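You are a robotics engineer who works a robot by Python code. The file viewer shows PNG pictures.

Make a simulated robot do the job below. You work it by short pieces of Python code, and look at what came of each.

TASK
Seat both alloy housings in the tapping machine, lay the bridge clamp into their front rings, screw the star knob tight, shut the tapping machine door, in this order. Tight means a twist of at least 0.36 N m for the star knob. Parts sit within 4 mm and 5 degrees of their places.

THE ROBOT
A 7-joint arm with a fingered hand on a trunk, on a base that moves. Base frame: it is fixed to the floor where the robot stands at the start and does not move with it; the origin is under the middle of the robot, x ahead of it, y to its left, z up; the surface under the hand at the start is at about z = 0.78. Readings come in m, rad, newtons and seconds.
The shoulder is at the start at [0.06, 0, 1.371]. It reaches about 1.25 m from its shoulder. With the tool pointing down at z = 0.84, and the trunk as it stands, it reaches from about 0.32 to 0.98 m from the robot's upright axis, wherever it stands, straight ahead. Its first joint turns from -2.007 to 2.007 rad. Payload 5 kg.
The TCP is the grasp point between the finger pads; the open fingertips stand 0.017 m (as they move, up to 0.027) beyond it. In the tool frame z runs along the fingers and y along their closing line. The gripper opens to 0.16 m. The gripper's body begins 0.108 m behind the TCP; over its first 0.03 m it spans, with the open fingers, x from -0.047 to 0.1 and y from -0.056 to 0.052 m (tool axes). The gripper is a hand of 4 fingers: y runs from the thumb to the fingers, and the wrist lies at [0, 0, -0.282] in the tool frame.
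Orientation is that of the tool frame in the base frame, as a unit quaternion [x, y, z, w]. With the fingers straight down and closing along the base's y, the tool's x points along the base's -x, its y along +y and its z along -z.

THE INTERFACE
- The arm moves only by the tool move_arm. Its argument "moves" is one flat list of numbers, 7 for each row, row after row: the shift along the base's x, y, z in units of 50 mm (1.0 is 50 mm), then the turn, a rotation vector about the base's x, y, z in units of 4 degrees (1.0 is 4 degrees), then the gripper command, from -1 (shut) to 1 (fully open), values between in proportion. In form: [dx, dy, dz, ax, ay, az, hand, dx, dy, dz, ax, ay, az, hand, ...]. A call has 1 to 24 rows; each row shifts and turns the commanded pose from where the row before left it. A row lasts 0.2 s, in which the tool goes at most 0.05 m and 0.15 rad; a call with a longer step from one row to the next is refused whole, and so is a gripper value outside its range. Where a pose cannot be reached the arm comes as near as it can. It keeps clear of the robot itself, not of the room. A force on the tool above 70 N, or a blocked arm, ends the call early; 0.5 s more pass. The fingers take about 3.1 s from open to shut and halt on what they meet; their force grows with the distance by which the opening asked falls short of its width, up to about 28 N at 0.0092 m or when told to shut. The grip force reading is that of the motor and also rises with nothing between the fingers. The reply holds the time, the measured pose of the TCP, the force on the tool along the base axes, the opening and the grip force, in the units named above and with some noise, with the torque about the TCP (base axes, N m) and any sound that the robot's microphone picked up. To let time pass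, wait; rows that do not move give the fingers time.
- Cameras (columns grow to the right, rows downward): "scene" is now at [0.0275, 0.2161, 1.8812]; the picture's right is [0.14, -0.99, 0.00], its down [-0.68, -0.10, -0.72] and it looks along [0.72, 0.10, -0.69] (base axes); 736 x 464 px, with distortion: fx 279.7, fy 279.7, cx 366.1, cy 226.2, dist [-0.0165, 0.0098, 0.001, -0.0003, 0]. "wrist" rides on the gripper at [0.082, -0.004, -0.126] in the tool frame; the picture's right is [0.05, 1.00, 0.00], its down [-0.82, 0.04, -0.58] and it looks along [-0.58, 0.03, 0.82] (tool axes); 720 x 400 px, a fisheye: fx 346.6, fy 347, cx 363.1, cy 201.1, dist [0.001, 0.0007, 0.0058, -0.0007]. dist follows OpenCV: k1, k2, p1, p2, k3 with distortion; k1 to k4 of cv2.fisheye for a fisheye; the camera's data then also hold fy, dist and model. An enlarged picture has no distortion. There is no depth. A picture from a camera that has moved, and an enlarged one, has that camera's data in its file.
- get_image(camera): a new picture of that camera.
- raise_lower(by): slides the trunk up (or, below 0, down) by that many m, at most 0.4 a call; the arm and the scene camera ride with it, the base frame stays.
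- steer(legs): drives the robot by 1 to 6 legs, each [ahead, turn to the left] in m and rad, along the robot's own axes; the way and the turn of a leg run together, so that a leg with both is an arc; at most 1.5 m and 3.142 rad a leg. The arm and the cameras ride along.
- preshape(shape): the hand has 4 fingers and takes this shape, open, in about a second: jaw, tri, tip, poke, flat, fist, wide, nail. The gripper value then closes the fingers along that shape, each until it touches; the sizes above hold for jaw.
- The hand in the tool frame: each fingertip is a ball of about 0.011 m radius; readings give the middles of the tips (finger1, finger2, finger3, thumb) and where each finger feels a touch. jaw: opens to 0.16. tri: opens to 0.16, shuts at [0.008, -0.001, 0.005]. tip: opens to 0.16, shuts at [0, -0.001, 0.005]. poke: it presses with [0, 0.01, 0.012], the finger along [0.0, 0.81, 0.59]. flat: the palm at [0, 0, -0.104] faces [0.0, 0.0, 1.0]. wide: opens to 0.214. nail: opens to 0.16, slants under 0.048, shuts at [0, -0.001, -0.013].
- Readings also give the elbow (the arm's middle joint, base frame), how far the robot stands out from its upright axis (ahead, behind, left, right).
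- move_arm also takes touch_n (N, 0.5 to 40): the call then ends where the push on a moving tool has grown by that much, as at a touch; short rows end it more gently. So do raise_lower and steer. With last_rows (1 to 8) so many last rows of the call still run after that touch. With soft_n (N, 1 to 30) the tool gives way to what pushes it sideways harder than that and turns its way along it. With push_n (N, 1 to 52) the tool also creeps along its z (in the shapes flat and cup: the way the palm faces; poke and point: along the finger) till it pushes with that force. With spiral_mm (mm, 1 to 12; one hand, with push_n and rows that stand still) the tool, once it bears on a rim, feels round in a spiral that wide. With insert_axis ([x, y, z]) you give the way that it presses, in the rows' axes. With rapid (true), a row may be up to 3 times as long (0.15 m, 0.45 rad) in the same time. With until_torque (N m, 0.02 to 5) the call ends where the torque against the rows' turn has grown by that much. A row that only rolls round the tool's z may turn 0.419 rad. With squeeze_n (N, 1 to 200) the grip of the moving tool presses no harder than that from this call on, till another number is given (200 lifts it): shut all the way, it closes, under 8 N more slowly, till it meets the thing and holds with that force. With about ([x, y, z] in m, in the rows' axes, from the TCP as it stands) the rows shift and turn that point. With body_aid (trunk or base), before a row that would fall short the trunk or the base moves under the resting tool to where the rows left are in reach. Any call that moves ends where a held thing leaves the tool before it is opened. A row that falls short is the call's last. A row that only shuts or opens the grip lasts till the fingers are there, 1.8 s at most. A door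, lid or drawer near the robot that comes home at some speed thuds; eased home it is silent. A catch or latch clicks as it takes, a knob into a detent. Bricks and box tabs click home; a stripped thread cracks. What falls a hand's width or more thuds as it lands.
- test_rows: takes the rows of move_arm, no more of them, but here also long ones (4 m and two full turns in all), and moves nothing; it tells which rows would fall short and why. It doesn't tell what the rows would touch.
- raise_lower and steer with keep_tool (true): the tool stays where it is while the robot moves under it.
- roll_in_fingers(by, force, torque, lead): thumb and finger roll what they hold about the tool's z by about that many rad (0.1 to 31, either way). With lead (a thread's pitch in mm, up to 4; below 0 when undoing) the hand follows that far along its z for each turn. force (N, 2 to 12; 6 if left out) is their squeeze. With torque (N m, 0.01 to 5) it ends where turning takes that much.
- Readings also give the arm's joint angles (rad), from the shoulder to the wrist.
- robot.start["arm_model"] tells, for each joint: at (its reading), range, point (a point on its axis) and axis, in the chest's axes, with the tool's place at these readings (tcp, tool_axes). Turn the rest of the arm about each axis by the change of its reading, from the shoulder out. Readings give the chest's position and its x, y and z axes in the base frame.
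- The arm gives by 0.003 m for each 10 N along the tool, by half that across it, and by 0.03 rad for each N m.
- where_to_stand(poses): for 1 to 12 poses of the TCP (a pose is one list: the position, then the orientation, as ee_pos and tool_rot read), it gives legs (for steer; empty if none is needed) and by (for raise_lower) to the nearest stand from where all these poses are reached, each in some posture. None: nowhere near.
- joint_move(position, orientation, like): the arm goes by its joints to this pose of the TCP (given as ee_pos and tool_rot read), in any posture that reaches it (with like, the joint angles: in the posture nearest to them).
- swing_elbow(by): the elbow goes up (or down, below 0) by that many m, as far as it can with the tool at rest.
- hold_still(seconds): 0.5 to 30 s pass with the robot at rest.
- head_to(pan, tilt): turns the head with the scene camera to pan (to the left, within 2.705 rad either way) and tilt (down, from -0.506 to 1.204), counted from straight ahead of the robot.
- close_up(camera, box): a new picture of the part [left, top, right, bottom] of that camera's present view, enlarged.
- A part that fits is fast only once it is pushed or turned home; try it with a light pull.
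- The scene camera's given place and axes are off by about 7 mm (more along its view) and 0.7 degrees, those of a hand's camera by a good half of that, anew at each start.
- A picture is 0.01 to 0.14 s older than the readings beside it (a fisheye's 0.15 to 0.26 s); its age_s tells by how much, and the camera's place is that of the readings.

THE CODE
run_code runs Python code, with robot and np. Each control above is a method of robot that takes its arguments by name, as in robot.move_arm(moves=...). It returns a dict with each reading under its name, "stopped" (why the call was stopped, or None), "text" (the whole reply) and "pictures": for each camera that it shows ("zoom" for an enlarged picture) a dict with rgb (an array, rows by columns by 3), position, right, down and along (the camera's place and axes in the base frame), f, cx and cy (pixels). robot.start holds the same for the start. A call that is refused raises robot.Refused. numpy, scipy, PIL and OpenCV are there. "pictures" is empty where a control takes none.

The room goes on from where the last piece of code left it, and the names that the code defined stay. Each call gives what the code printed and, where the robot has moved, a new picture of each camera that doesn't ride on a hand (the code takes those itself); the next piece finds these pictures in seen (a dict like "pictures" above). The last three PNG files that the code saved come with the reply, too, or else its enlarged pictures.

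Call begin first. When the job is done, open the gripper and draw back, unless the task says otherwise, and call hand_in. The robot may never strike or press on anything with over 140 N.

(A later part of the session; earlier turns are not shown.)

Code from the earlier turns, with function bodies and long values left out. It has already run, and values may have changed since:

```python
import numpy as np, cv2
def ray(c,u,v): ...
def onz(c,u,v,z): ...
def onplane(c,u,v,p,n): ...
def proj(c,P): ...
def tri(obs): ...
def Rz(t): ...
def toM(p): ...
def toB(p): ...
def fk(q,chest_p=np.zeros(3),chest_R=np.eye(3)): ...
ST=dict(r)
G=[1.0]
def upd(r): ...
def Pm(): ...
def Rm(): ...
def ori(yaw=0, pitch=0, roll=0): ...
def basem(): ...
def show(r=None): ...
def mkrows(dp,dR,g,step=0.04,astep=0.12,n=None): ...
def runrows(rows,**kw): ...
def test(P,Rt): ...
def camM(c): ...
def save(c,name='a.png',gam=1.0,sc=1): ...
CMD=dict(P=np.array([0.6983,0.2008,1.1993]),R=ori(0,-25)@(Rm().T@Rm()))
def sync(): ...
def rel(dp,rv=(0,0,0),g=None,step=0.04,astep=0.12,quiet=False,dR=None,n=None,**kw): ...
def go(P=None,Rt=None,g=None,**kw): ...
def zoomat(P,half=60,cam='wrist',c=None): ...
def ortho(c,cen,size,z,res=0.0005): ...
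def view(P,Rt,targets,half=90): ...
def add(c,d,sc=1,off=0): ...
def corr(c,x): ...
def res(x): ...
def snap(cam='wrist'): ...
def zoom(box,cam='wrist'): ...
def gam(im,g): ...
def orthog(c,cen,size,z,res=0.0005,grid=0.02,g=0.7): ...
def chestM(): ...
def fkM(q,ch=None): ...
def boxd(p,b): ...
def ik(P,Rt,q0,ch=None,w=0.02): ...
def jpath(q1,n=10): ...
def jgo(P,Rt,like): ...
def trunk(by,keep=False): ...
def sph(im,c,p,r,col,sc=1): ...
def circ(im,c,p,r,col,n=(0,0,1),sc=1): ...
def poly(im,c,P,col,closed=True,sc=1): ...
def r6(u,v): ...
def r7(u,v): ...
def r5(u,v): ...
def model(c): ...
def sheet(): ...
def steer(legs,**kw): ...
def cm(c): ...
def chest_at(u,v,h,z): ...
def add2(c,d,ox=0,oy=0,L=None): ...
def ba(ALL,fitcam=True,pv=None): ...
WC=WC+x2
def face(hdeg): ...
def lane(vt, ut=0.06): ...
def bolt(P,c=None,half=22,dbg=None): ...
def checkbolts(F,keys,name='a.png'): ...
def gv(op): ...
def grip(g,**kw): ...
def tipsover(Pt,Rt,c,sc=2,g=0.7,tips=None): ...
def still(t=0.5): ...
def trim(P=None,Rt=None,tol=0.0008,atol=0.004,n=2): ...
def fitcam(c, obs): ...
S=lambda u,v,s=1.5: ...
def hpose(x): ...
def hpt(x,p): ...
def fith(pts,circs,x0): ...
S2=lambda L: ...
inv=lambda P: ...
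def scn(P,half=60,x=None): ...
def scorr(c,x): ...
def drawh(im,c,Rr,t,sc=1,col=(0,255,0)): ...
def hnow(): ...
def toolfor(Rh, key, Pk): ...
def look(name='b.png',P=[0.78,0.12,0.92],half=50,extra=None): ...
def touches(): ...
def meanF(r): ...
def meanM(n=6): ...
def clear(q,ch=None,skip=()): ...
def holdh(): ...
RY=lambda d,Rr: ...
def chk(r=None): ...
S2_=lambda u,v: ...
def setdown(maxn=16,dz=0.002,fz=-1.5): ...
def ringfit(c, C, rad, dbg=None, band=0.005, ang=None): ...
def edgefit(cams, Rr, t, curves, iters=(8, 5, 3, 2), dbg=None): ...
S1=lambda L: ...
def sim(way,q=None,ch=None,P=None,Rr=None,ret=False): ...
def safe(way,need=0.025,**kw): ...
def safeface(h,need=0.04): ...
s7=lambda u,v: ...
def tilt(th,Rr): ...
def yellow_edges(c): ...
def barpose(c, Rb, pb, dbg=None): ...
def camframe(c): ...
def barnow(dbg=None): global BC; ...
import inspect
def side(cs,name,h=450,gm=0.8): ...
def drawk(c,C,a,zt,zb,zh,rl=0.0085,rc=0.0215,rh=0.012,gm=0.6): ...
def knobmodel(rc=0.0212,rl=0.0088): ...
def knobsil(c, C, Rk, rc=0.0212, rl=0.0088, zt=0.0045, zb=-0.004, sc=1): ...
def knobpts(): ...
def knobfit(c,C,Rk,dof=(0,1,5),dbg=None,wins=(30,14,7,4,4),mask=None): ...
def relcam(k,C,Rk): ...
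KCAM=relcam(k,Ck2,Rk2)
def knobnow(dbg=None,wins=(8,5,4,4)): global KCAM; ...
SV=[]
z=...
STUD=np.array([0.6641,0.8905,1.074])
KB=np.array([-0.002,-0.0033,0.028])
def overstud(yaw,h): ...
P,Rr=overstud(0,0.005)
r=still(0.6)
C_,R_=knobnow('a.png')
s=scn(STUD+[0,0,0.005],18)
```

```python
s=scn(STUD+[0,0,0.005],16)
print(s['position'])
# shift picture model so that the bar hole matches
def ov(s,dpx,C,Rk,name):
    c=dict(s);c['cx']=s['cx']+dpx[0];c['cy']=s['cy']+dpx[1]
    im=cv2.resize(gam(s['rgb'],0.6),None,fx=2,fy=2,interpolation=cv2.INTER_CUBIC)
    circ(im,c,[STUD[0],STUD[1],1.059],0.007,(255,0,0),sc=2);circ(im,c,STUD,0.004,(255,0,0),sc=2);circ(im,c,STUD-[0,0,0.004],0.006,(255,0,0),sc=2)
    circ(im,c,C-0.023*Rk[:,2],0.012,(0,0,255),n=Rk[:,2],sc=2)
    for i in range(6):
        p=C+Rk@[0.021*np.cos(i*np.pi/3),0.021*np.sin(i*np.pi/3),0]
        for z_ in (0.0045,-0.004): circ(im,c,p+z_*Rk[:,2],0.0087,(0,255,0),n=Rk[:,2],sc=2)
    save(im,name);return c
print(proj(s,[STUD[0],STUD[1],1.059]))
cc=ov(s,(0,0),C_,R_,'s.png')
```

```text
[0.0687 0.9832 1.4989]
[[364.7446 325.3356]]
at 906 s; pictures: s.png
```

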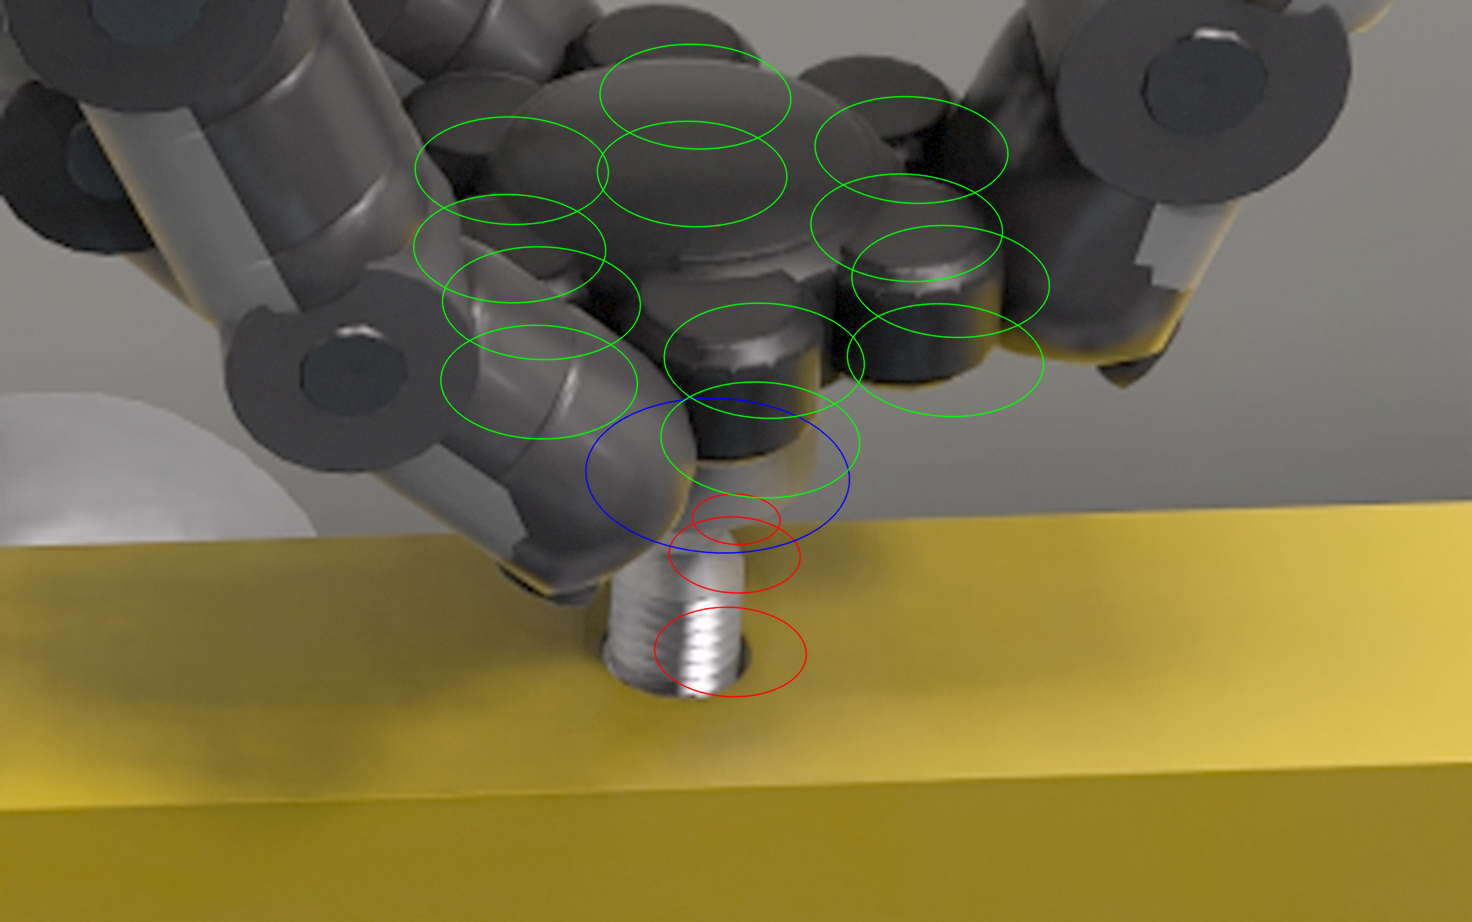

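```python
k=zoomat(Pm()+Rm()@[0,-0.002,0.02],150,'wrist')
im=cv2.resize(gam(k['rgb'],0.7),None,fx=1.5,fy=1.5,interpolation=cv2.INTER_CUBIC)
for du,z_ in((-0.02,1.059),(0.02,1.059),(-0.02,1.039)):
    poly(im,k,[[STUD[0]+du,v_,z_] for v_ in np.linspace(0.8,0.98,20)],(255,0,0),False,sc=1.5)
circ(im,k,[STUD[0],STUD[1],0.9],0.006,(255,0,0),sc=1.5);circ(im,k,[STUD[0],STUD[1],0.95],0.006,(255,0,0),sc=1.5)
save(im,'a.png')
print(WC)
```

```text
[-0.0038 -0.0019 -0.0001  0.0067  0.0089 -0.0069]
at 906 s; pictures: a.png
```

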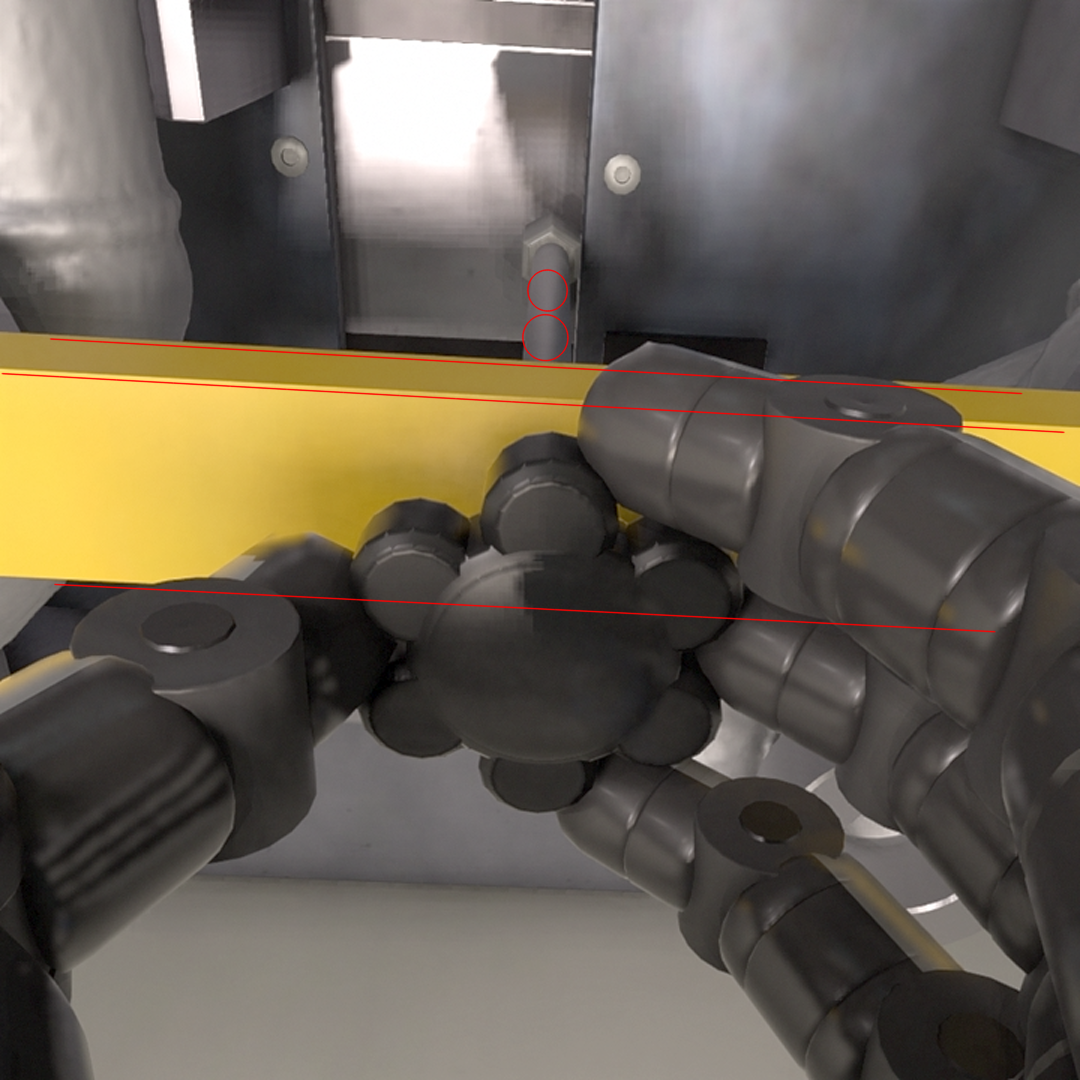

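```python
def scenefit(name=None,init=(-18,-19)):
    s=scn(STUD+[0,0,0.012],18)
    return s
rel([0,0,0.004],quiet=True); trim()
P0=CMD['P'].copy(); obs=[]
for yaw in (0,-90,-180):
    go(P0,ori(yaw),quiet=True); trim(); still(0.6)
    C_,R_=knobnow(); s=scenefit(); obs.append((s,C_,R_,Pm(),Rm())); print(Pm())
def ov2(s,C,Rk,dpx=(0,0)):
    c=dict(s);c['cx']=s['cx']+dpx[0];c['cy']=s['cy']+dpx[1]
    im=gam(s['rgb'],0.6).copy()
    circ(im,c,[STUD[0],STUD[1],1.059],0.007,(255,0,0));circ(im,c,STUD,0.004,(255,0,0))
    circ(im,c,C-0.023*Rk[:,2],0.012,(0,0,255),n=Rk[:,2])
    for i in range(6):
        p=C+Rk@[0.021*np.cos(i*np.pi/3),0.021*np.sin(i*np.pi/3),0]
        circ(im,c,p+0.0045*Rk[:,2],0.0087,(0,255,0),n=Rk[:,2])
    return im[:,130:600]
save(np.hstack([ov2(s,C,Rk,(-24,1)) for s,C,Rk,_,_ in obs]),'s.png')
```

```text
knob [0.6638 0.8916 1.1062] axis [-0.013  0.008  1.   ] yaw 1.1 res 0.9 175
   in tool [-0.0011 -0.0034  0.0044] [ 0.008  0.004 -1.   ]
[0.6627 0.895  1.1106]
knob [0.656  0.8936 1.1084] axis [ 0.009 -0.016  0.999] yaw -89.4 res 1.0 176
   in tool [-0.0005 -0.0046  0.0042] [-0.013  0.004 -0.999]
[0.6606 0.8942 1.1125]
knob [0.6588 0.8975 1.1052] axis [ 0.052 -0.001  0.998] yaw -178.9 res 0.79 174
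   in tool [-0.0013 -0.0044  0.0066] [ 0.052  0.003 -0.998]
[0.6601 0.8931 1.1118]
at 923 s; pictures: scene, s.png
```

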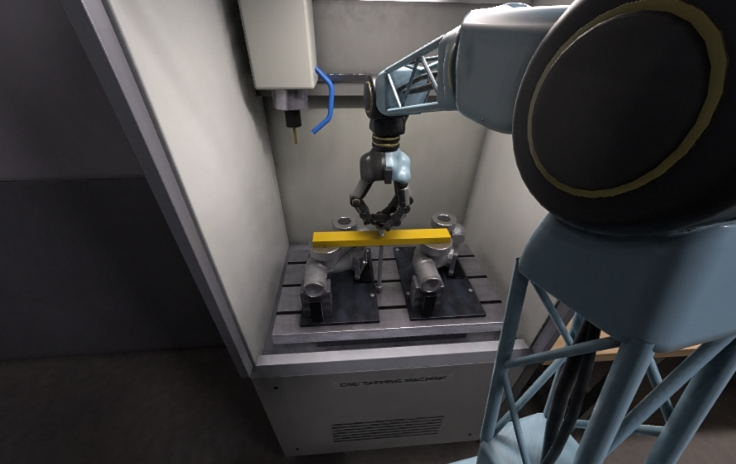

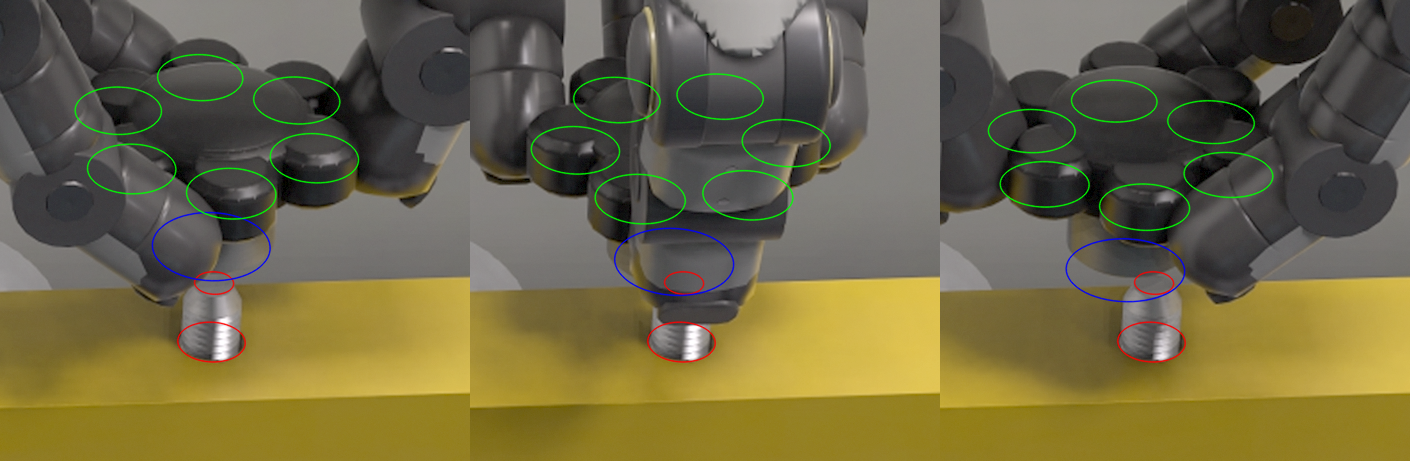

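```python
KB=np.array([-0.0012,-0.0034,0.028])
P,Rr=overstud(0,0.009); go(P,Rr,quiet=True)
P,Rr=overstud(0,0.003); go(P,Rr,step=0.003,quiet=True); trim()
for i in range(14):
    r=rel([0,0,-0.001],quiet=True); r=still(0.6);F=meanF(r);print(Pm(),F.round(2),toM(ST['moment']).round(2))
    if F[2]>1.0: break
C_,R_=knobnow(); s=scenefit(); save(ov2(s,C_,R_,(-24,1)),'s.png',sc=2)
```

```text
[0.6629 0.894  1.1027] [ 0.44  0.26 -0.3 ] [0.02 0.02 0.02]
[0.6629 0.894  1.1028] [-0.01 -0.09 -0.3 ] [0.   0.   0.01]
[0.6608 0.8922 1.1018] [ 0.08 -0.05 -0.65] [-0.01  0.02 -0.01]
[0.6618 0.8933 1.1007] [-0.22  0.06 -0.48] [0.01 0.01 0.02]
[0.6647 0.8935 1.1013] [ 0.07  0.05 -0.57] [ 0.03  0.01 -0.02]
[0.6633 0.8937 1.0986] [ 0.07  0.46 -0.12] [-0.01 -0.02 -0.03]
[0.6633 0.8937 1.0986] [-0.1  -0.1  -0.49] [ 0.   -0.01 -0.01]
[0.6624 0.8931 1.0976] [ 0.01  0.3  -0.39] [-0.01  0.01 -0.02]
[0.6631 0.8946 1.098 ] [ 0.32  0.3  -0.62] [ 0.01  0.   -0.02]
[0.6635 0.8928 1.0955] [ 0.16  0.33 -0.5 ] [-0.02 -0.02 -0.01]
[0.6636 0.8929 1.0953] [ 0.12 -0.07 -0.2 ] [ 0.03 -0.03 -0.01]
[0.6648 0.8928 1.0942] [ 1.96 -0.09 -2.48] [ 0.1  -0.03  0.02]
[0.6647 0.8929 1.0941] [ 3.11 -0.4  -0.49] [ 0.08 -0.05  0.04]
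[0.6647 0.8929 1.094 ] [ 3.38 -0.46  1.87] [ 0.05 -0.03 -0.01]
knob [0.6659 0.8897 1.0887] axis [-0.002  0.004  0.999] yaw 0.5 res 0.84 178
   in tool [-0.0011 -0.0032  0.0053] [-0.003  0.    -0.999]
at 946 s; pictures: scene, s.png
```

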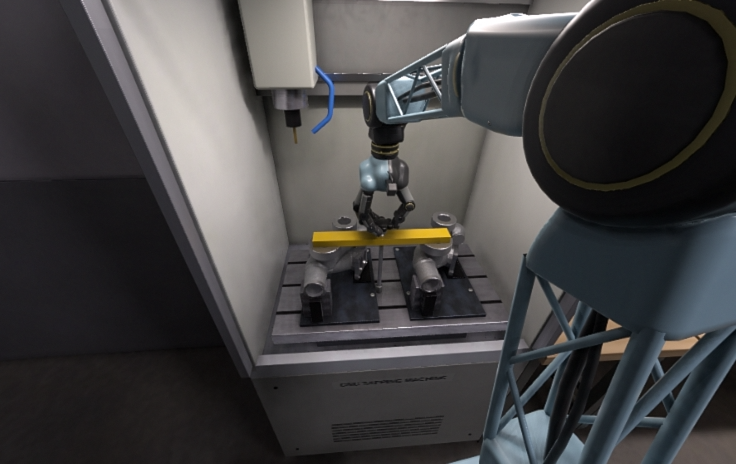

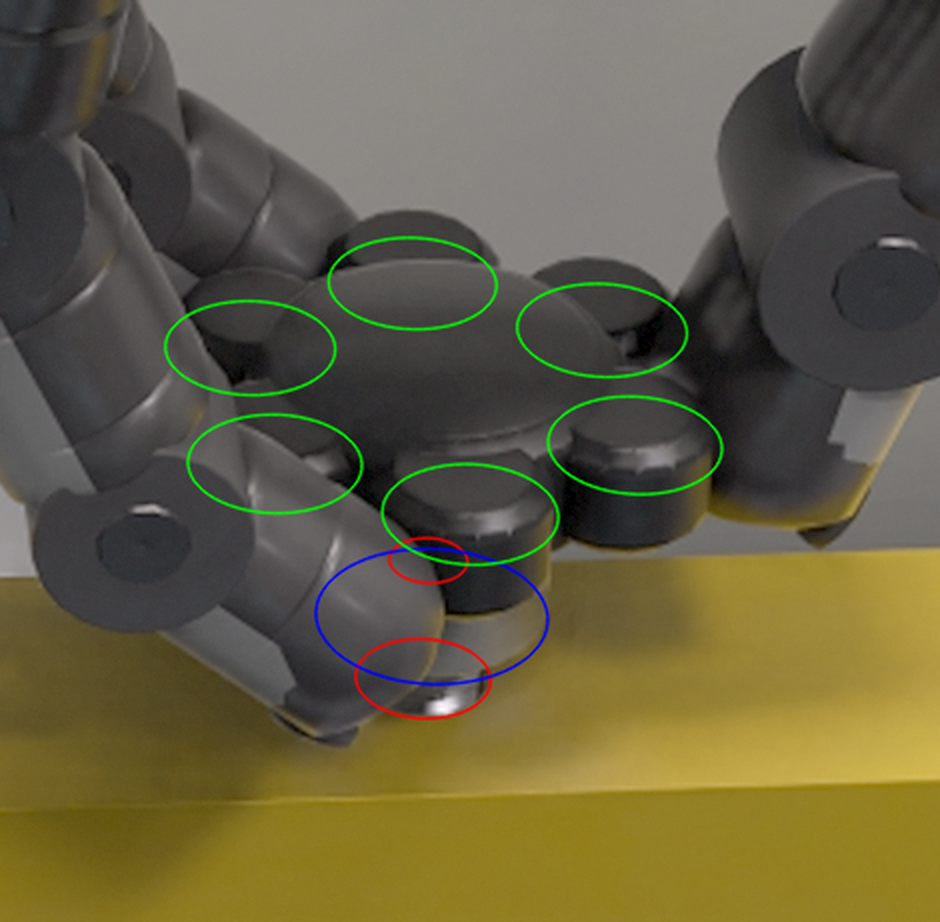

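```python
def FM_():
    r=still(0.8);return meanF(r),toM(ST['moment'])
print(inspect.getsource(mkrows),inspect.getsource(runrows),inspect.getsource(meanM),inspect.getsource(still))
KO=np.array([-0.0010,-0.0033,0.0])
def ease(F,fz=0.5):
    d=np.array([F[0]*0.00022,F[1]*0.00022,(F[2]-fz)*0.0003]);d=np.clip(d,-0.0015,0.0015)
    return d
def turn(deg,pitch=0.002,extra=(0,0,0),n=None,**kw):
    # turn about the knob's axis; deg>0 clockwise from above
    n=n or int(np.ceil(abs(np.radians(deg))/0.12));P=CMD['P'].copy();Rr=CMD['R'].copy();rows=[]
    for i in range(n):
        dR=Rz(-np.radians(deg)/n);dp=Rr@KO-dR@Rr@KO+np.array([0,0,-pitch*deg/360/n])+np.array(extra)/n
        rows+=mkrows(dp,dR,G[0],0.04,0.15,1);P=P+dp;Rr=dR@Rr
    r=runrows(rows,**kw);CMD['P']=P;CMD['R']=Rr
    if r.get('stopped'): sync();show(r)
    return r
print(mkrows(np.array([0,0,0.001]),Rz(0.1),G[0],0.04,0.15,1))
F,M=FM_();print(F,M)
rel(ease(F),quiet=True);F,M=FM_();print(Pm(),F,M)
```

```text
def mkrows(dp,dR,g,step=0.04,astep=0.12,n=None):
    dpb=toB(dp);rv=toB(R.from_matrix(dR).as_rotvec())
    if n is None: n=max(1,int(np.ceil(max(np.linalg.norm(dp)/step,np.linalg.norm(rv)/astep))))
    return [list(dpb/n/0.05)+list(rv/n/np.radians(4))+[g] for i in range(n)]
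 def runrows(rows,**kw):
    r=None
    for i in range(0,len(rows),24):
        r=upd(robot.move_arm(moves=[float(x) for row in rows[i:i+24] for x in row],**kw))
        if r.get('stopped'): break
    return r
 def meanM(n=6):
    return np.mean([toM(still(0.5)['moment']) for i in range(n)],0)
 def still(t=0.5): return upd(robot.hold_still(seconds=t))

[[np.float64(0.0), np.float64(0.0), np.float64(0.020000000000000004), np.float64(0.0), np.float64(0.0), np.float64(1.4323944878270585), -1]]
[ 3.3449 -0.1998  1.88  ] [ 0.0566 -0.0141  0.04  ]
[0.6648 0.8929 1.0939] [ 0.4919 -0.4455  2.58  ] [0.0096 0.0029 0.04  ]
at 948 s; pictures: scene
```

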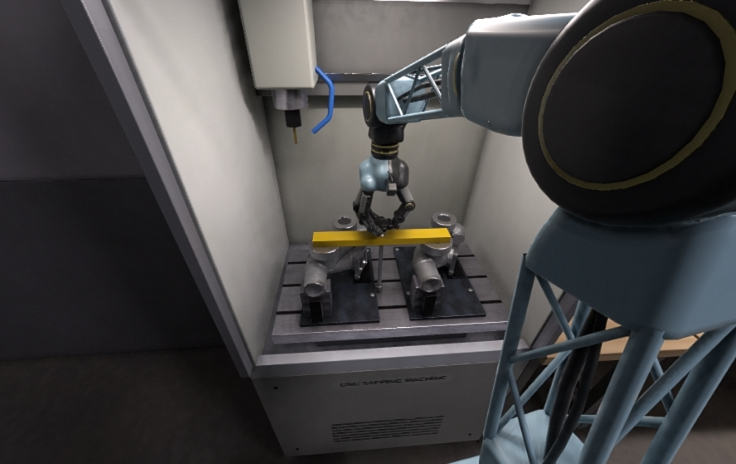

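```python
TOT=0
def stroke(degs,fz=1.5,lim=0.25):
    global TOT
    F,M=FM_()
    for d in degs:
        y0=np.arctan2(Rm()[1,0],Rm()[0,0])
        r=turn(d,extra=ease(F,fz),until_torque=lim); st=r.get('stopped'); F,M=FM_()
        y1=np.arctan2(Rm()[1,0],Rm()[0,0]);TOT+=np.degrees((y0-y1+np.pi)%(2*np.pi)-np.pi)
        print(round(TOT),Pm(),'F',F.round(1),'M',M.round(2),'q7',ST['joint angles'][6],'gf',ST['gripper_force'],st or '')
        if st or abs(M[2])>lim or np.abs(F).max()>12: return False
    return True
ok=stroke([20,40,60,60,60])
C_,R_=knobnow(); s=scenefit(); save(s,'s.png',0.6)
```

```text
20 [0.6658 0.8946 1.0944] F [-3.  -2.2  0.8] M [ 0.   -0.01  0.05] q7 -1.016 gf 15.5 
60 [0.6667 0.8913 1.0928] F [ 3.1 -1.   2.8] M [ 0.01 -0.05  0.07] q7 -0.328 gf 15.4 
120 [0.6675 0.8879 1.0923] F [-3.7 -3.6  0.6] M [-0.01 -0.    0.07] q7 0.7 gf 14.8 
180 [0.6641 0.8869 1.0912] F [-2.5  1.3  2.5] M [0.01 0.02 0.07] q7 1.731 gf 14.6 
240 [0.6616 0.8885 1.0919] F [0.2 2.8 0.5] M [0.   0.   0.05] q7 2.773 gf 14.7 
knob [0.6634 0.8923 1.0886] axis [ 0.015 -0.01   0.999] yaw 121.3 res 1.07 174
   in tool [-0.0024 -0.0034  0.0034] [ 0.016 -0.015 -0.999]
at 962 s; pictures: scene, s.png
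```

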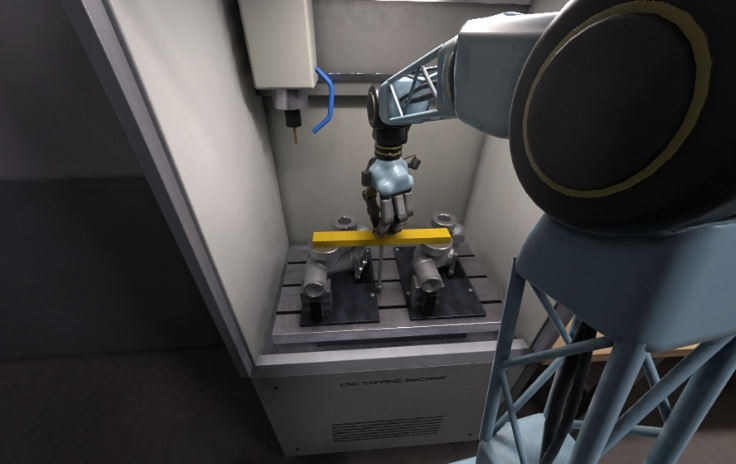

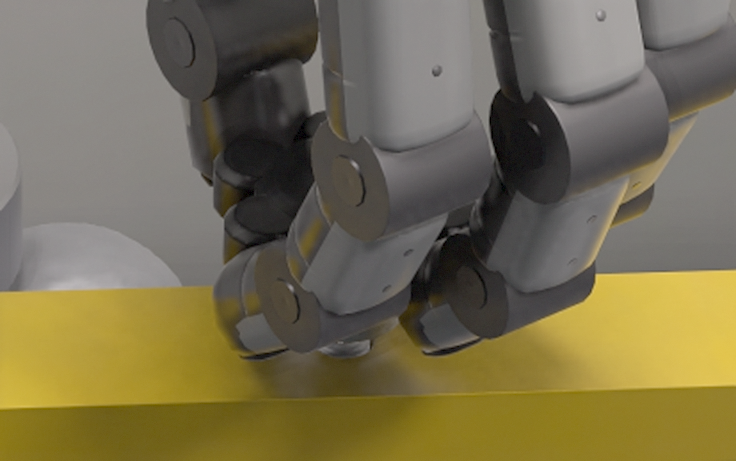

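```python
for i in range(3):
    rel([0,0,0.0008],quiet=True);F,M=FM_();print(Pm(),F.round(1),M.round(2))
    if F[2]<-3: break
rel(ease(F,-0.3),quiet=True);F,M=FM_();print(Pm(),F.round(1),M.round(2))
rel(ease(F,-0.3),quiet=True);F,M=FM_();print(Pm(),F.round(1),M.round(2))
```

```text
[0.6616 0.8885 1.0919] [0.1 2.4 0.6] [-0.02  0.04  0.05]
[0.6617 0.8886 1.092 ] [ 0.2  2.7 -1.9] [-0.    0.07 -0.01]
[0.6617 0.8886 1.0922] [ 0.5  2.7 -4. ] [-0.01  0.05  0.  ]
[0.6618 0.8887 1.0921] [-0.2 -0.  -2.7] [-0.04  0.08 -0.01]
[0.6618 0.8888 1.092 ] [-0.3 -0.3 -0.4] [-0.06  0.06  0.01]
at 967 s; pictures: scene
```

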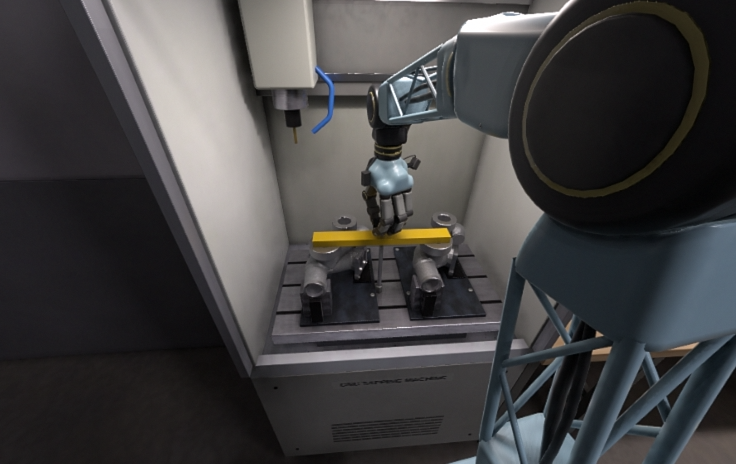

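```python
grip(gv(0.085)); still(0.4); print(ST['opening'],ST['fingertips'])
r=turn(-240,pitch=0,touch_n=4); F,M=FM_(); print(Pm(),F.round(1),ST['joint angles'][6],r.get('stopped'))
s=scn(STUD+[0,0,0.005],16); save(s,'s.png',0.6)
C_,R_=knobnow('a.png',wins=(14,8,4,4))
```

```text
Traceback (most recent call last):
  File "code141", line 1, in <module>
    grip(gv(0.085)); still(0.4); print(ST['opening'],ST['fingertips'])
                     ~~~~~^^^^^
  File "code34", line 2, in still
    def still(t=0.5): return upd(robot.hold_still(seconds=t))
                                 ~~~~~~~~~~~~~~~~^^^^^^^^^^^
Refused: 0.4 is not a number from 0.5 to 30
at 970 s; pictures: scene
```

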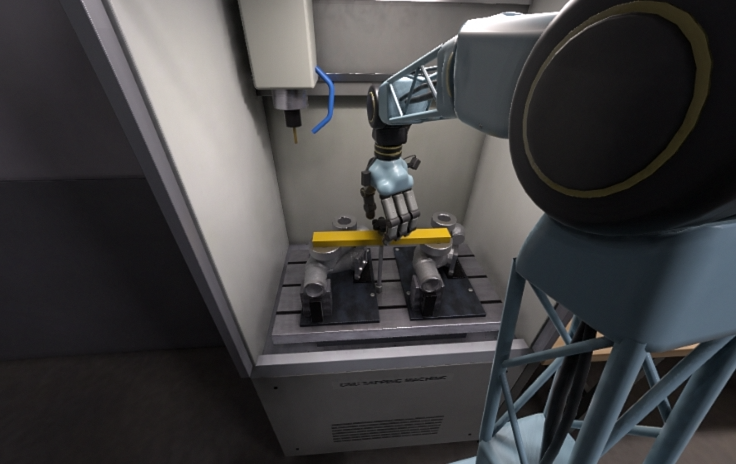

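```python
still(0.5); print(ST['opening'],ST['fingertips'])
r=turn(-240,pitch=0); F,M=FM_(); print(Pm(),F.round(1),ST['joint angles'][6],r.get('stopped'))
s=scn(STUD+[0,0,0.005],16); save(s,'s.png',0.6)
C_,R_=knobnow('a.png',wins=(14,8,4,4))
```

```text
0.0852 [[0.0298, 0.0533, 0.0057], [0.0, 0.0541, 0.0059], [-0.0294, 0.0534, 0.0073], [-0.0001, -0.0567, 0.0045]]
[0.6628 0.8937 1.0914] [-0.   0.1  0. ] -1.363 None
knob [0.6657 0.8909 1.0875] axis [-0.002  0.     1.   ] yaw 0.6 res 0.75 178
   in tool [-0.0029 -0.0028  0.0039] [ 0.003 -0.004 -1.   ]
at 979 s; pictures: scene, s.png, a.png
```

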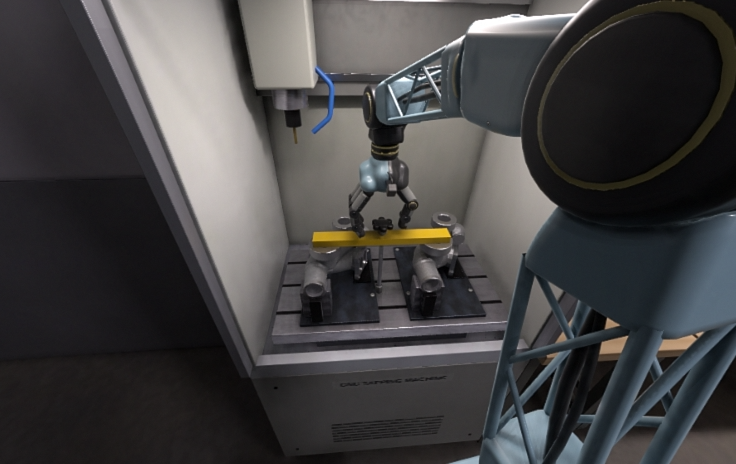

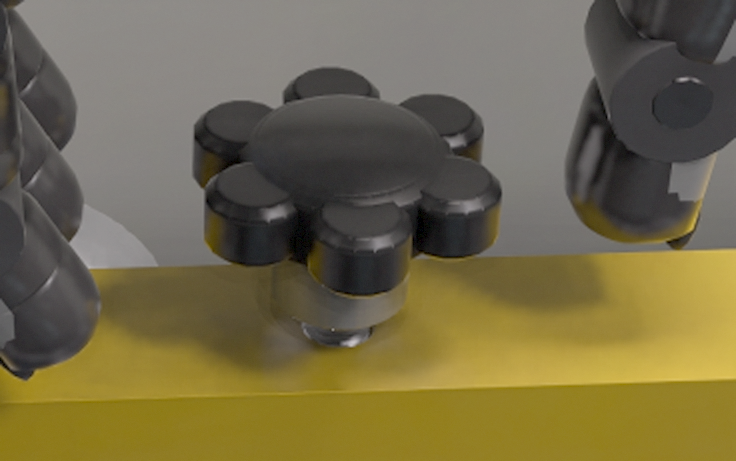

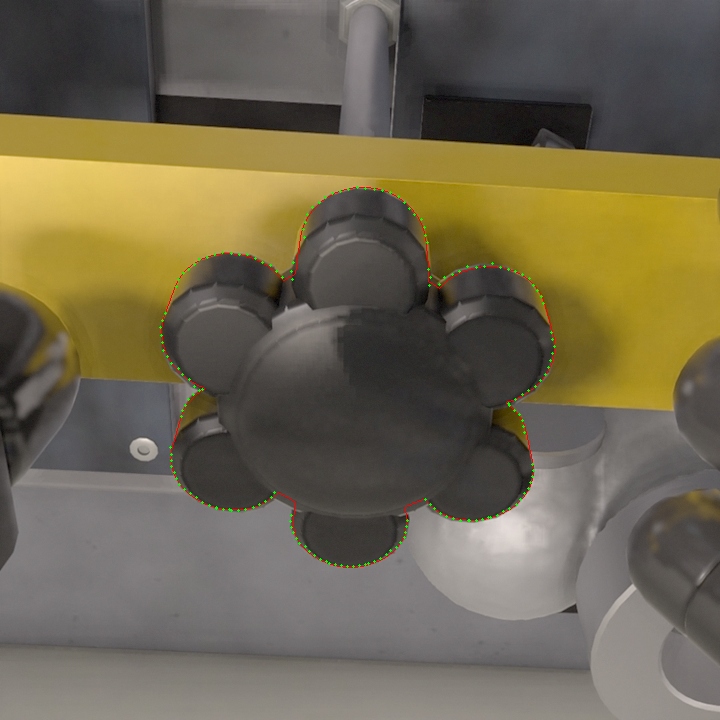

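```python
KT=np.array([-0.0014,-0.0033,0.005])
def regrip(sq=15):
    C,Rk=knobnow(wins=(14,8,4,4))
    d=C-(Pm()+Rm()@KT); d=np.clip(d,-0.003,0.003)
    yk=np.degrees(np.arctan2(Rk[1,0],Rk[0,0]));yh=np.degrees(np.arctan2(-Rm()[1,0],-Rm()[0,0]));dy=(yk-0.6-yh+30)%60-30
    print('corr',(d*1000).round(1),round(dy,1))
    rel(d*np.array([0.7,0.7,0.5]),(0,0,dy if abs(dy)>1 else 0),quiet=True)
    grip(-1,squeeze_n=sq);still(0.5);grip(-1,squeeze_n=sq);F,M=FM_();print('gripped',ST['opening'],ST['gripper_force'],F.round(1),M.round(2),[t is not None for t in ST['touch']])
    rel(ease(F,1.0),quiet=True)
def release(back=300):
    global KCAM
    F,M=FM_();rel(ease(F,0),quiet=True)
    grip(gv(0.085));r=still(0.5)
    if ST['opening']<0.08: raise RuntimeError('not open')
    r=turn(-back,pitch=0);F,M=FM_();print('back',Pm(),F.round(1),ST['joint angles'][6],r.get('stopped'))
r=turn(-60,pitch=0); still(0.5)
regrip()
ok=stroke([60]*5)
```

```text
knob [0.6639 0.8916 1.0877] axis [0.009 0.003 1.   ] yaw 60.9 res 0.77 176
   in tool [-0.0022 -0.0032  0.0042] [-0.008 -0.009 -1.   ]
corr [0.3 0.8 0.8] 0.1
gripped 0.031 14.9 [-0.4  2.8 -0.2] [0.1  0.07 0.03] [True, True, True, True]
300 [0.6634 0.8955 1.0924] F [4.1 0.6 0.4] M [ 0.07 -0.04  0.06] q7 -1.36 gf 14.6 
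361 [0.6675 0.8932 1.091 ] F [ 3.4 -3.4  0.5] M [-0.01 -0.06  0.07] q7 -0.325 gf 15.2 
420 [0.6685 0.8886 1.0902] F [-0.2 -4.   2.6] M [-0.03 -0.03  0.09] q7 0.698 gf 15.0 
481 [0.6649 0.8858 1.0901] F [-6.4 -2.   2.1] M [ 0.01 -0.03  0.06] q7 1.731 gf 14.9 
540 [0.6613 0.8874 1.0905] F [-3.2  2.5  1.4] M [-0.    0.01  0.02] q7 2.773 gf 14.4
at 1003 s; pictures: scene, 1362_zoom.png
```

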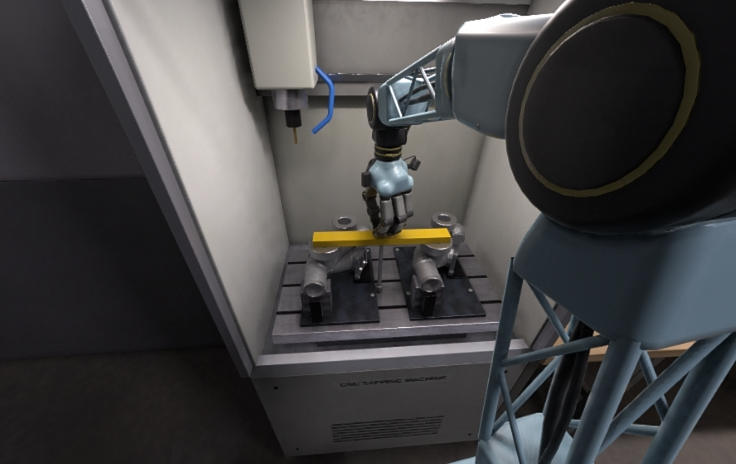

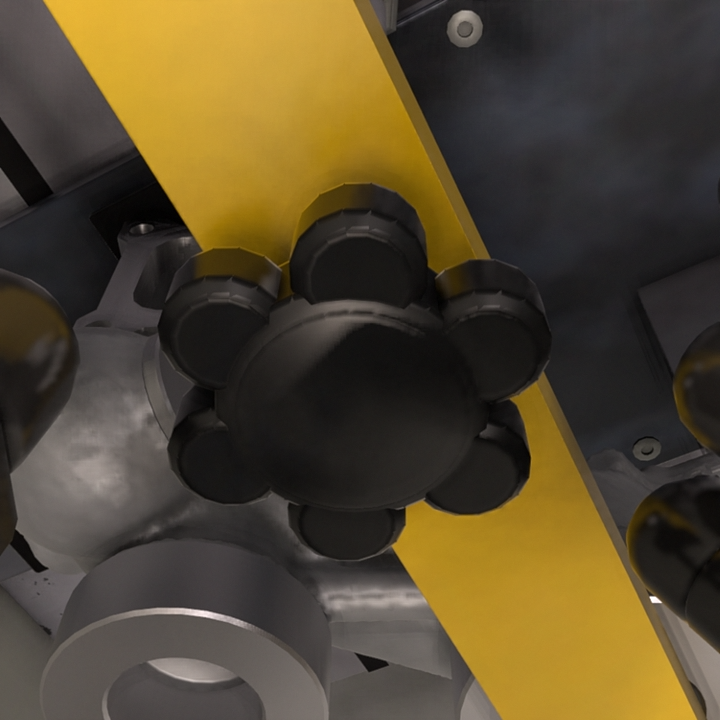

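```python
KO=np.array([-0.0012,-0.0046,0.0]); KT=np.array([-0.0016,-0.0038,0.005])
for j in range(2):
    release(); regrip()
    ok=stroke([60]*5)
    if not ok: break
s=scn(STUD+[0,0,0.005],16); save(s,'s.png',0.6)
```

```text
back [0.659  0.8918 1.0902] [-0.2  0.3 -0.1] -2.407 None
knob [0.6654 0.8924 1.0872] axis [ 0.003 -0.002  1.   ] yaw 60.5 res 0.72 178
   in tool [-0.0037 -0.0052  0.003 ] [ 0.005 -0.006 -1.   ]
corr [2.3 1.1 2. ] -0.2
gripped 0.0308 15.3 [-1.7 -0.2 -0.1] [-0.    0.04 -0.07] [True, True, True, True]
600 [0.6651 0.8949 1.0896] F [ 4.2 -2.5  0.7] M [ 0.01 -0.02  0.09] q7 -1.356 gf 14.4 
660 [0.6691 0.8929 1.0892] F [-1.1 -6.1  0.1] M [-0.01 -0.    0.08] q7 -0.326 gf 14.5 
720 [0.6691 0.8871 1.0888] F [-7.3 -4.4  2.2] M [0.01 0.07 0.1 ] q7 0.695 gf 15.0 
780 [0.663  0.8847 1.0876] F [-7.   2.7  1.5] M [-0.02  0.02  0.07] q7 1.728 gf 15.0 
840 [0.6608 0.8883 1.0878] F [0.3 5.7 1.8] M [0.08 0.04 0.07] q7 2.775 gf 15.1 
back [0.6586 0.8923 1.0899] [ 0.1 -0.  -0. ] -2.407 None
knob [0.6654 0.8911 1.0858] axis [ 0.004 -0.     1.   ] yaw 61.0 res 0.75 176
   in tool [-0.0024 -0.0064  0.0041] [ 0.    -0.003 -1.   ]
corr [ 2.7 -0.7  0.9] 0.5
gripped 0.0306 10.7 [-1.6  0.9 -0.1] [-0.01  0.04  0.03] [True, True, True, True]
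900 [0.6644 0.8955 1.088 ] F [ 1.  -3.2  4.1] M [-0.02  0.06  0.07] q7 -1.354 gf 15.0 
960 [0.6682 0.8922 1.086 ] F [ 0.7 -1.8  0.3] M [ 0.03 -0.    0.02] q7 -0.332 gf 14.2 
1021 [0.6688 0.889  1.0884] F [-2.6 -0.7  0.4] M [-0.03 -0.04  0.09] q7 0.696 gf 15.0 
1081 [0.6647 0.886  1.0863] F [-2.   0.2  2.4] M [ 0.01 -0.06  0.05] q7 1.731 gf 15.1 
1140 [0.6609 0.8875 1.0865] F [-1.1  3.3  3.2] M [-0.02  0.04  0.06] q7 2.773 gf 14.7
at 1075 s; pictures: scene, s.png
```

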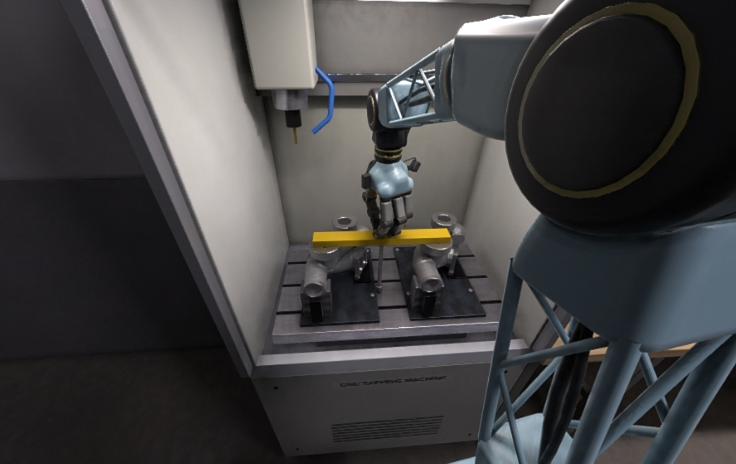

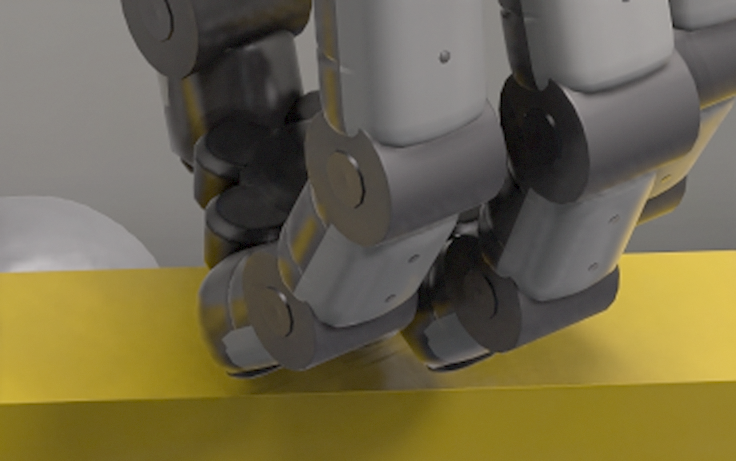

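```python
release(240); s=scn(STUD+[0,0,0.005],16); save(s,'s.png',0.6)
r=turn(-60,pitch=0); still(0.5)
regrip()
ok=stroke([60]*5,lim=0.2)
```

```text
back [0.6626 0.8956 1.0872] [-0.1 -0.1  0.1] -1.361 None
knob [0.6646 0.8905 1.0832] axis [ 0.006 -0.001  1.   ] yaw 60.6 res 0.73 176
   in tool [-0.0012 -0.0048  0.0032] [-0.006 -0.009 -1.   ]
corr [ 0.7 -0.8  1.8] 0.4
gripped 0.0315 16.0 [-0.2  1.2 -0. ] [0.01 0.07 0.04] [True, True, True, True]
1200 [0.6633 0.8953 1.0876] F [1.5 0.4 3. ] M [-0.01 -0.    0.09] q7 -1.363 gf 14.8 
1260 [0.6687 0.8937 1.0875] F [-0.1  0.5  1.1] M [-0.02 -0.06  0.06] q7 -0.328 gf 13.5 
1321 [0.6682 0.8887 1.0871] F [-0.7 -4.4  0.5] M [-0.07  0.01  0.06] q7 0.7 gf 15.1 
1380 [0.665  0.8845 1.0871] F [1.7 0.7 2.2] M [-0.05 -0.04  0.02] q7 1.721 gf 15.1 
1441 [0.6607 0.8866 1.086 ] F [-1.   1.1  2.6] M [0.01 0.02 0.06] q7 2.779 gf 15.7
at 1111 s; pictures: scene, s.png
```

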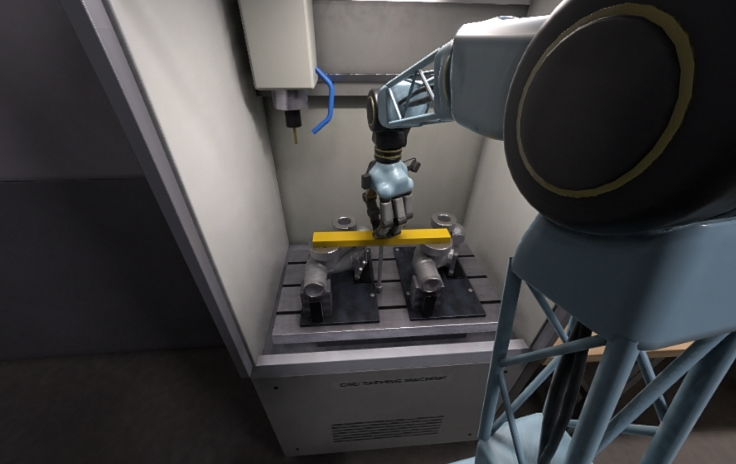

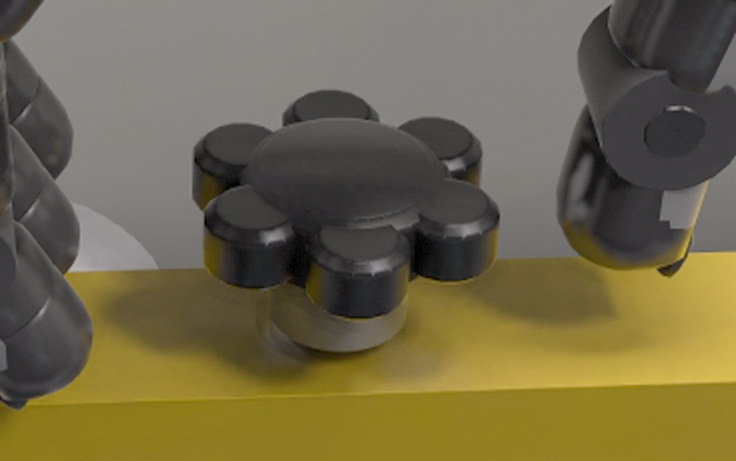

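```python
release(240); s=scn(STUD+[0,0,0.005],16); save(s,'s.png',0.6)
r=turn(-60,pitch=0); still(0.5)
regrip()
ok=stroke([30]*10,lim=0.18)
```

```text
back [0.6632 0.894  1.0868] [ 0.2  0.1 -0.3] -1.361 None
knob [0.6651 0.8914 1.0821] axis [0.002 0.001 1.   ] yaw 60.0 res 0.73 178
   in tool [-0.0041 -0.0045  0.0039] [-0.    -0.005 -1.   ]
corr [1.9 1.8 1.1] -0.7
gripped 0.0306 10.3 [-1.7  0.6  0.1] [0.01 0.01 0.01] [True, True, True, True]
1471 [0.661  0.8957 1.0867] F [ 1.3  0.6 -0.1] M [ 0.04 -0.01  0.  ] q7 -1.883 gf 15.2 
1501 [0.6629 0.8958 1.0862] F [ 4.1 -2.8  3.1] M [-0.06 -0.01  0.06] q7 -1.36 gf 15.2 
1530 [0.6678 0.8957 1.0863] F [ 1.8 -1.7  0.7] M [ 0.   -0.01  0.01] q7 -0.846 gf 15.4 
1561 [0.6704 0.893  1.0866] F [ 0.1 -3.3  0.3] M [0.   0.   0.06] q7 -0.332 gf 15.0 
1591 [0.669  0.8898 1.0855] F [-0.7 -4.2  0.4] M [-0.07 -0.04  0.08] q7 0.178 gf 15.3 
1621 [0.6683 0.8874 1.0862] F [-3.7 -2.4  3. ] M [-0.03 -0.02  0.07] q7 0.689 gf 15.1 
1651 [0.6668 0.8863 1.0858] F [-3.1 -0.5  0.6] M [-0.04 -0.02  0.06] q7 1.206 gf 14.6 
1681 [0.6634 0.8842 1.0839] F [-3.5  2.2  1.9] M [-0.05  0.04  0.06] q7 1.719 gf 14.8 
1711 [0.6616 0.886  1.0854] F [-3.   2.5  2.3] M [0.01 0.02 0.04] q7 2.244 gf 15.0 
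1741 [0.66   0.888  1.0849] F [-0.2  3.2  0.2] M [0.02 0.05 0.08] q7 2.77 gf 14.9
at 1153 s; pictures: scene, s.png
```

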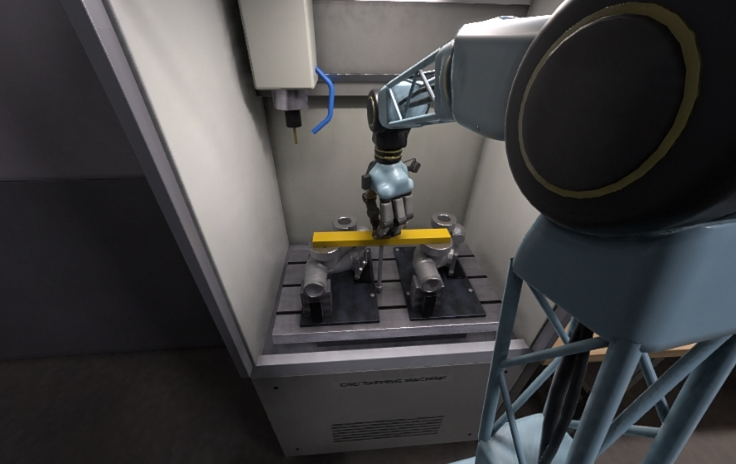

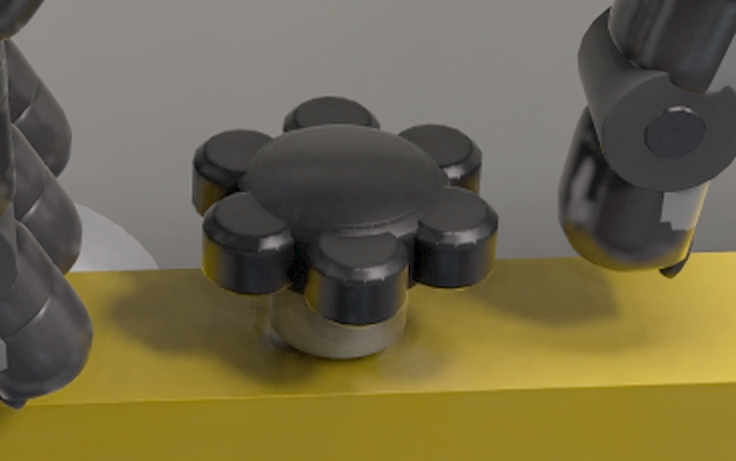

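```python
release(240); s=scn(STUD+[0,0,0.005],16); save(s,'s.png',0.6)
r=turn(-60,pitch=0); still(0.5)
KT=np.array([-0.0016,-0.0040,0.0045])
regrip(20)
ok=stroke([20]*15,lim=0.16)
```

```text
back [0.6609 0.8946 1.0865] [0.1 0.  0. ] -1.363 None
knob [0.6655 0.8928 1.0809] axis [ 0.002 -0.002  1.   ] yaw 59.9 res 0.75 176
   in tool [-0.0058 -0.0073  0.0025] [ 0.    -0.007 -1.   ]
corr [3. 2. 2.] -0.5
gripped 0.0301 14.2 [-1.   0.2 -0.2] [0.03 0.04 0.01] [True, True, True, True]
1761 [0.6608 0.8951 1.0854] F [ 0.4  0.4 -0. ] M [ 0.03 -0.    0.05] q7 -2.059 gf 20.4 
1780 [0.662  0.8952 1.0845] F [ 3.7 -0.7  2.7] M [-0.01  0.01  0.03] q7 -1.71 gf 19.6 
1800 [0.6648 0.8956 1.0849] F [ 1.4 -1.3  0.4] M [ 0.03 -0.    0.02] q7 -1.365 gf 19.4 
1820 [0.6662 0.8951 1.0852] F [ 0.2 -3.8  1.1] M [-0.03 -0.02  0.15] q7 -1.019 gf 20.1 
t 1183.0 P [0.6668 0.8937 1.0854] ypr [-39.09   0.21  -0.15] F [-0.4 -1.1  0.5] M [-0.   -0.02  0.16] open 0.0297 gf 20.0
   q [0.188, 0.127, 0.251, 1.751, -0.037, 1.269, -0.689] elb [0.225 0.807 1.462] base [0.0539 0.8006 0.123 ] chest z 0.9744 STOP: stopped in row 3: the torque grew by the amount asked; the commanded pose is now the measured one
   > touch: [[0.0253, 0.0008, 0.0061], [-0.004, 0.0183, 0.007], [-0.0258, 0.001, 0.0063], [0.0003, -0.0299, 0.0044]]
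   > joints allow a turn about the tool's z of: [3.665, -2.269]
   > stopped in row 3: the torque grew by the amount asked; the commanded pose is now the measured one
1839 [0.6668 0.8937 1.0854] F [-0.4 -0.7  0.4] M [ 0.   -0.01  0.23] q7 -0.691 gf 20.3 stopped in row 3: the torque grew by the amount asked; the commanded pose is now the measured one
at 1184 s; pictures: scene, s.png
```

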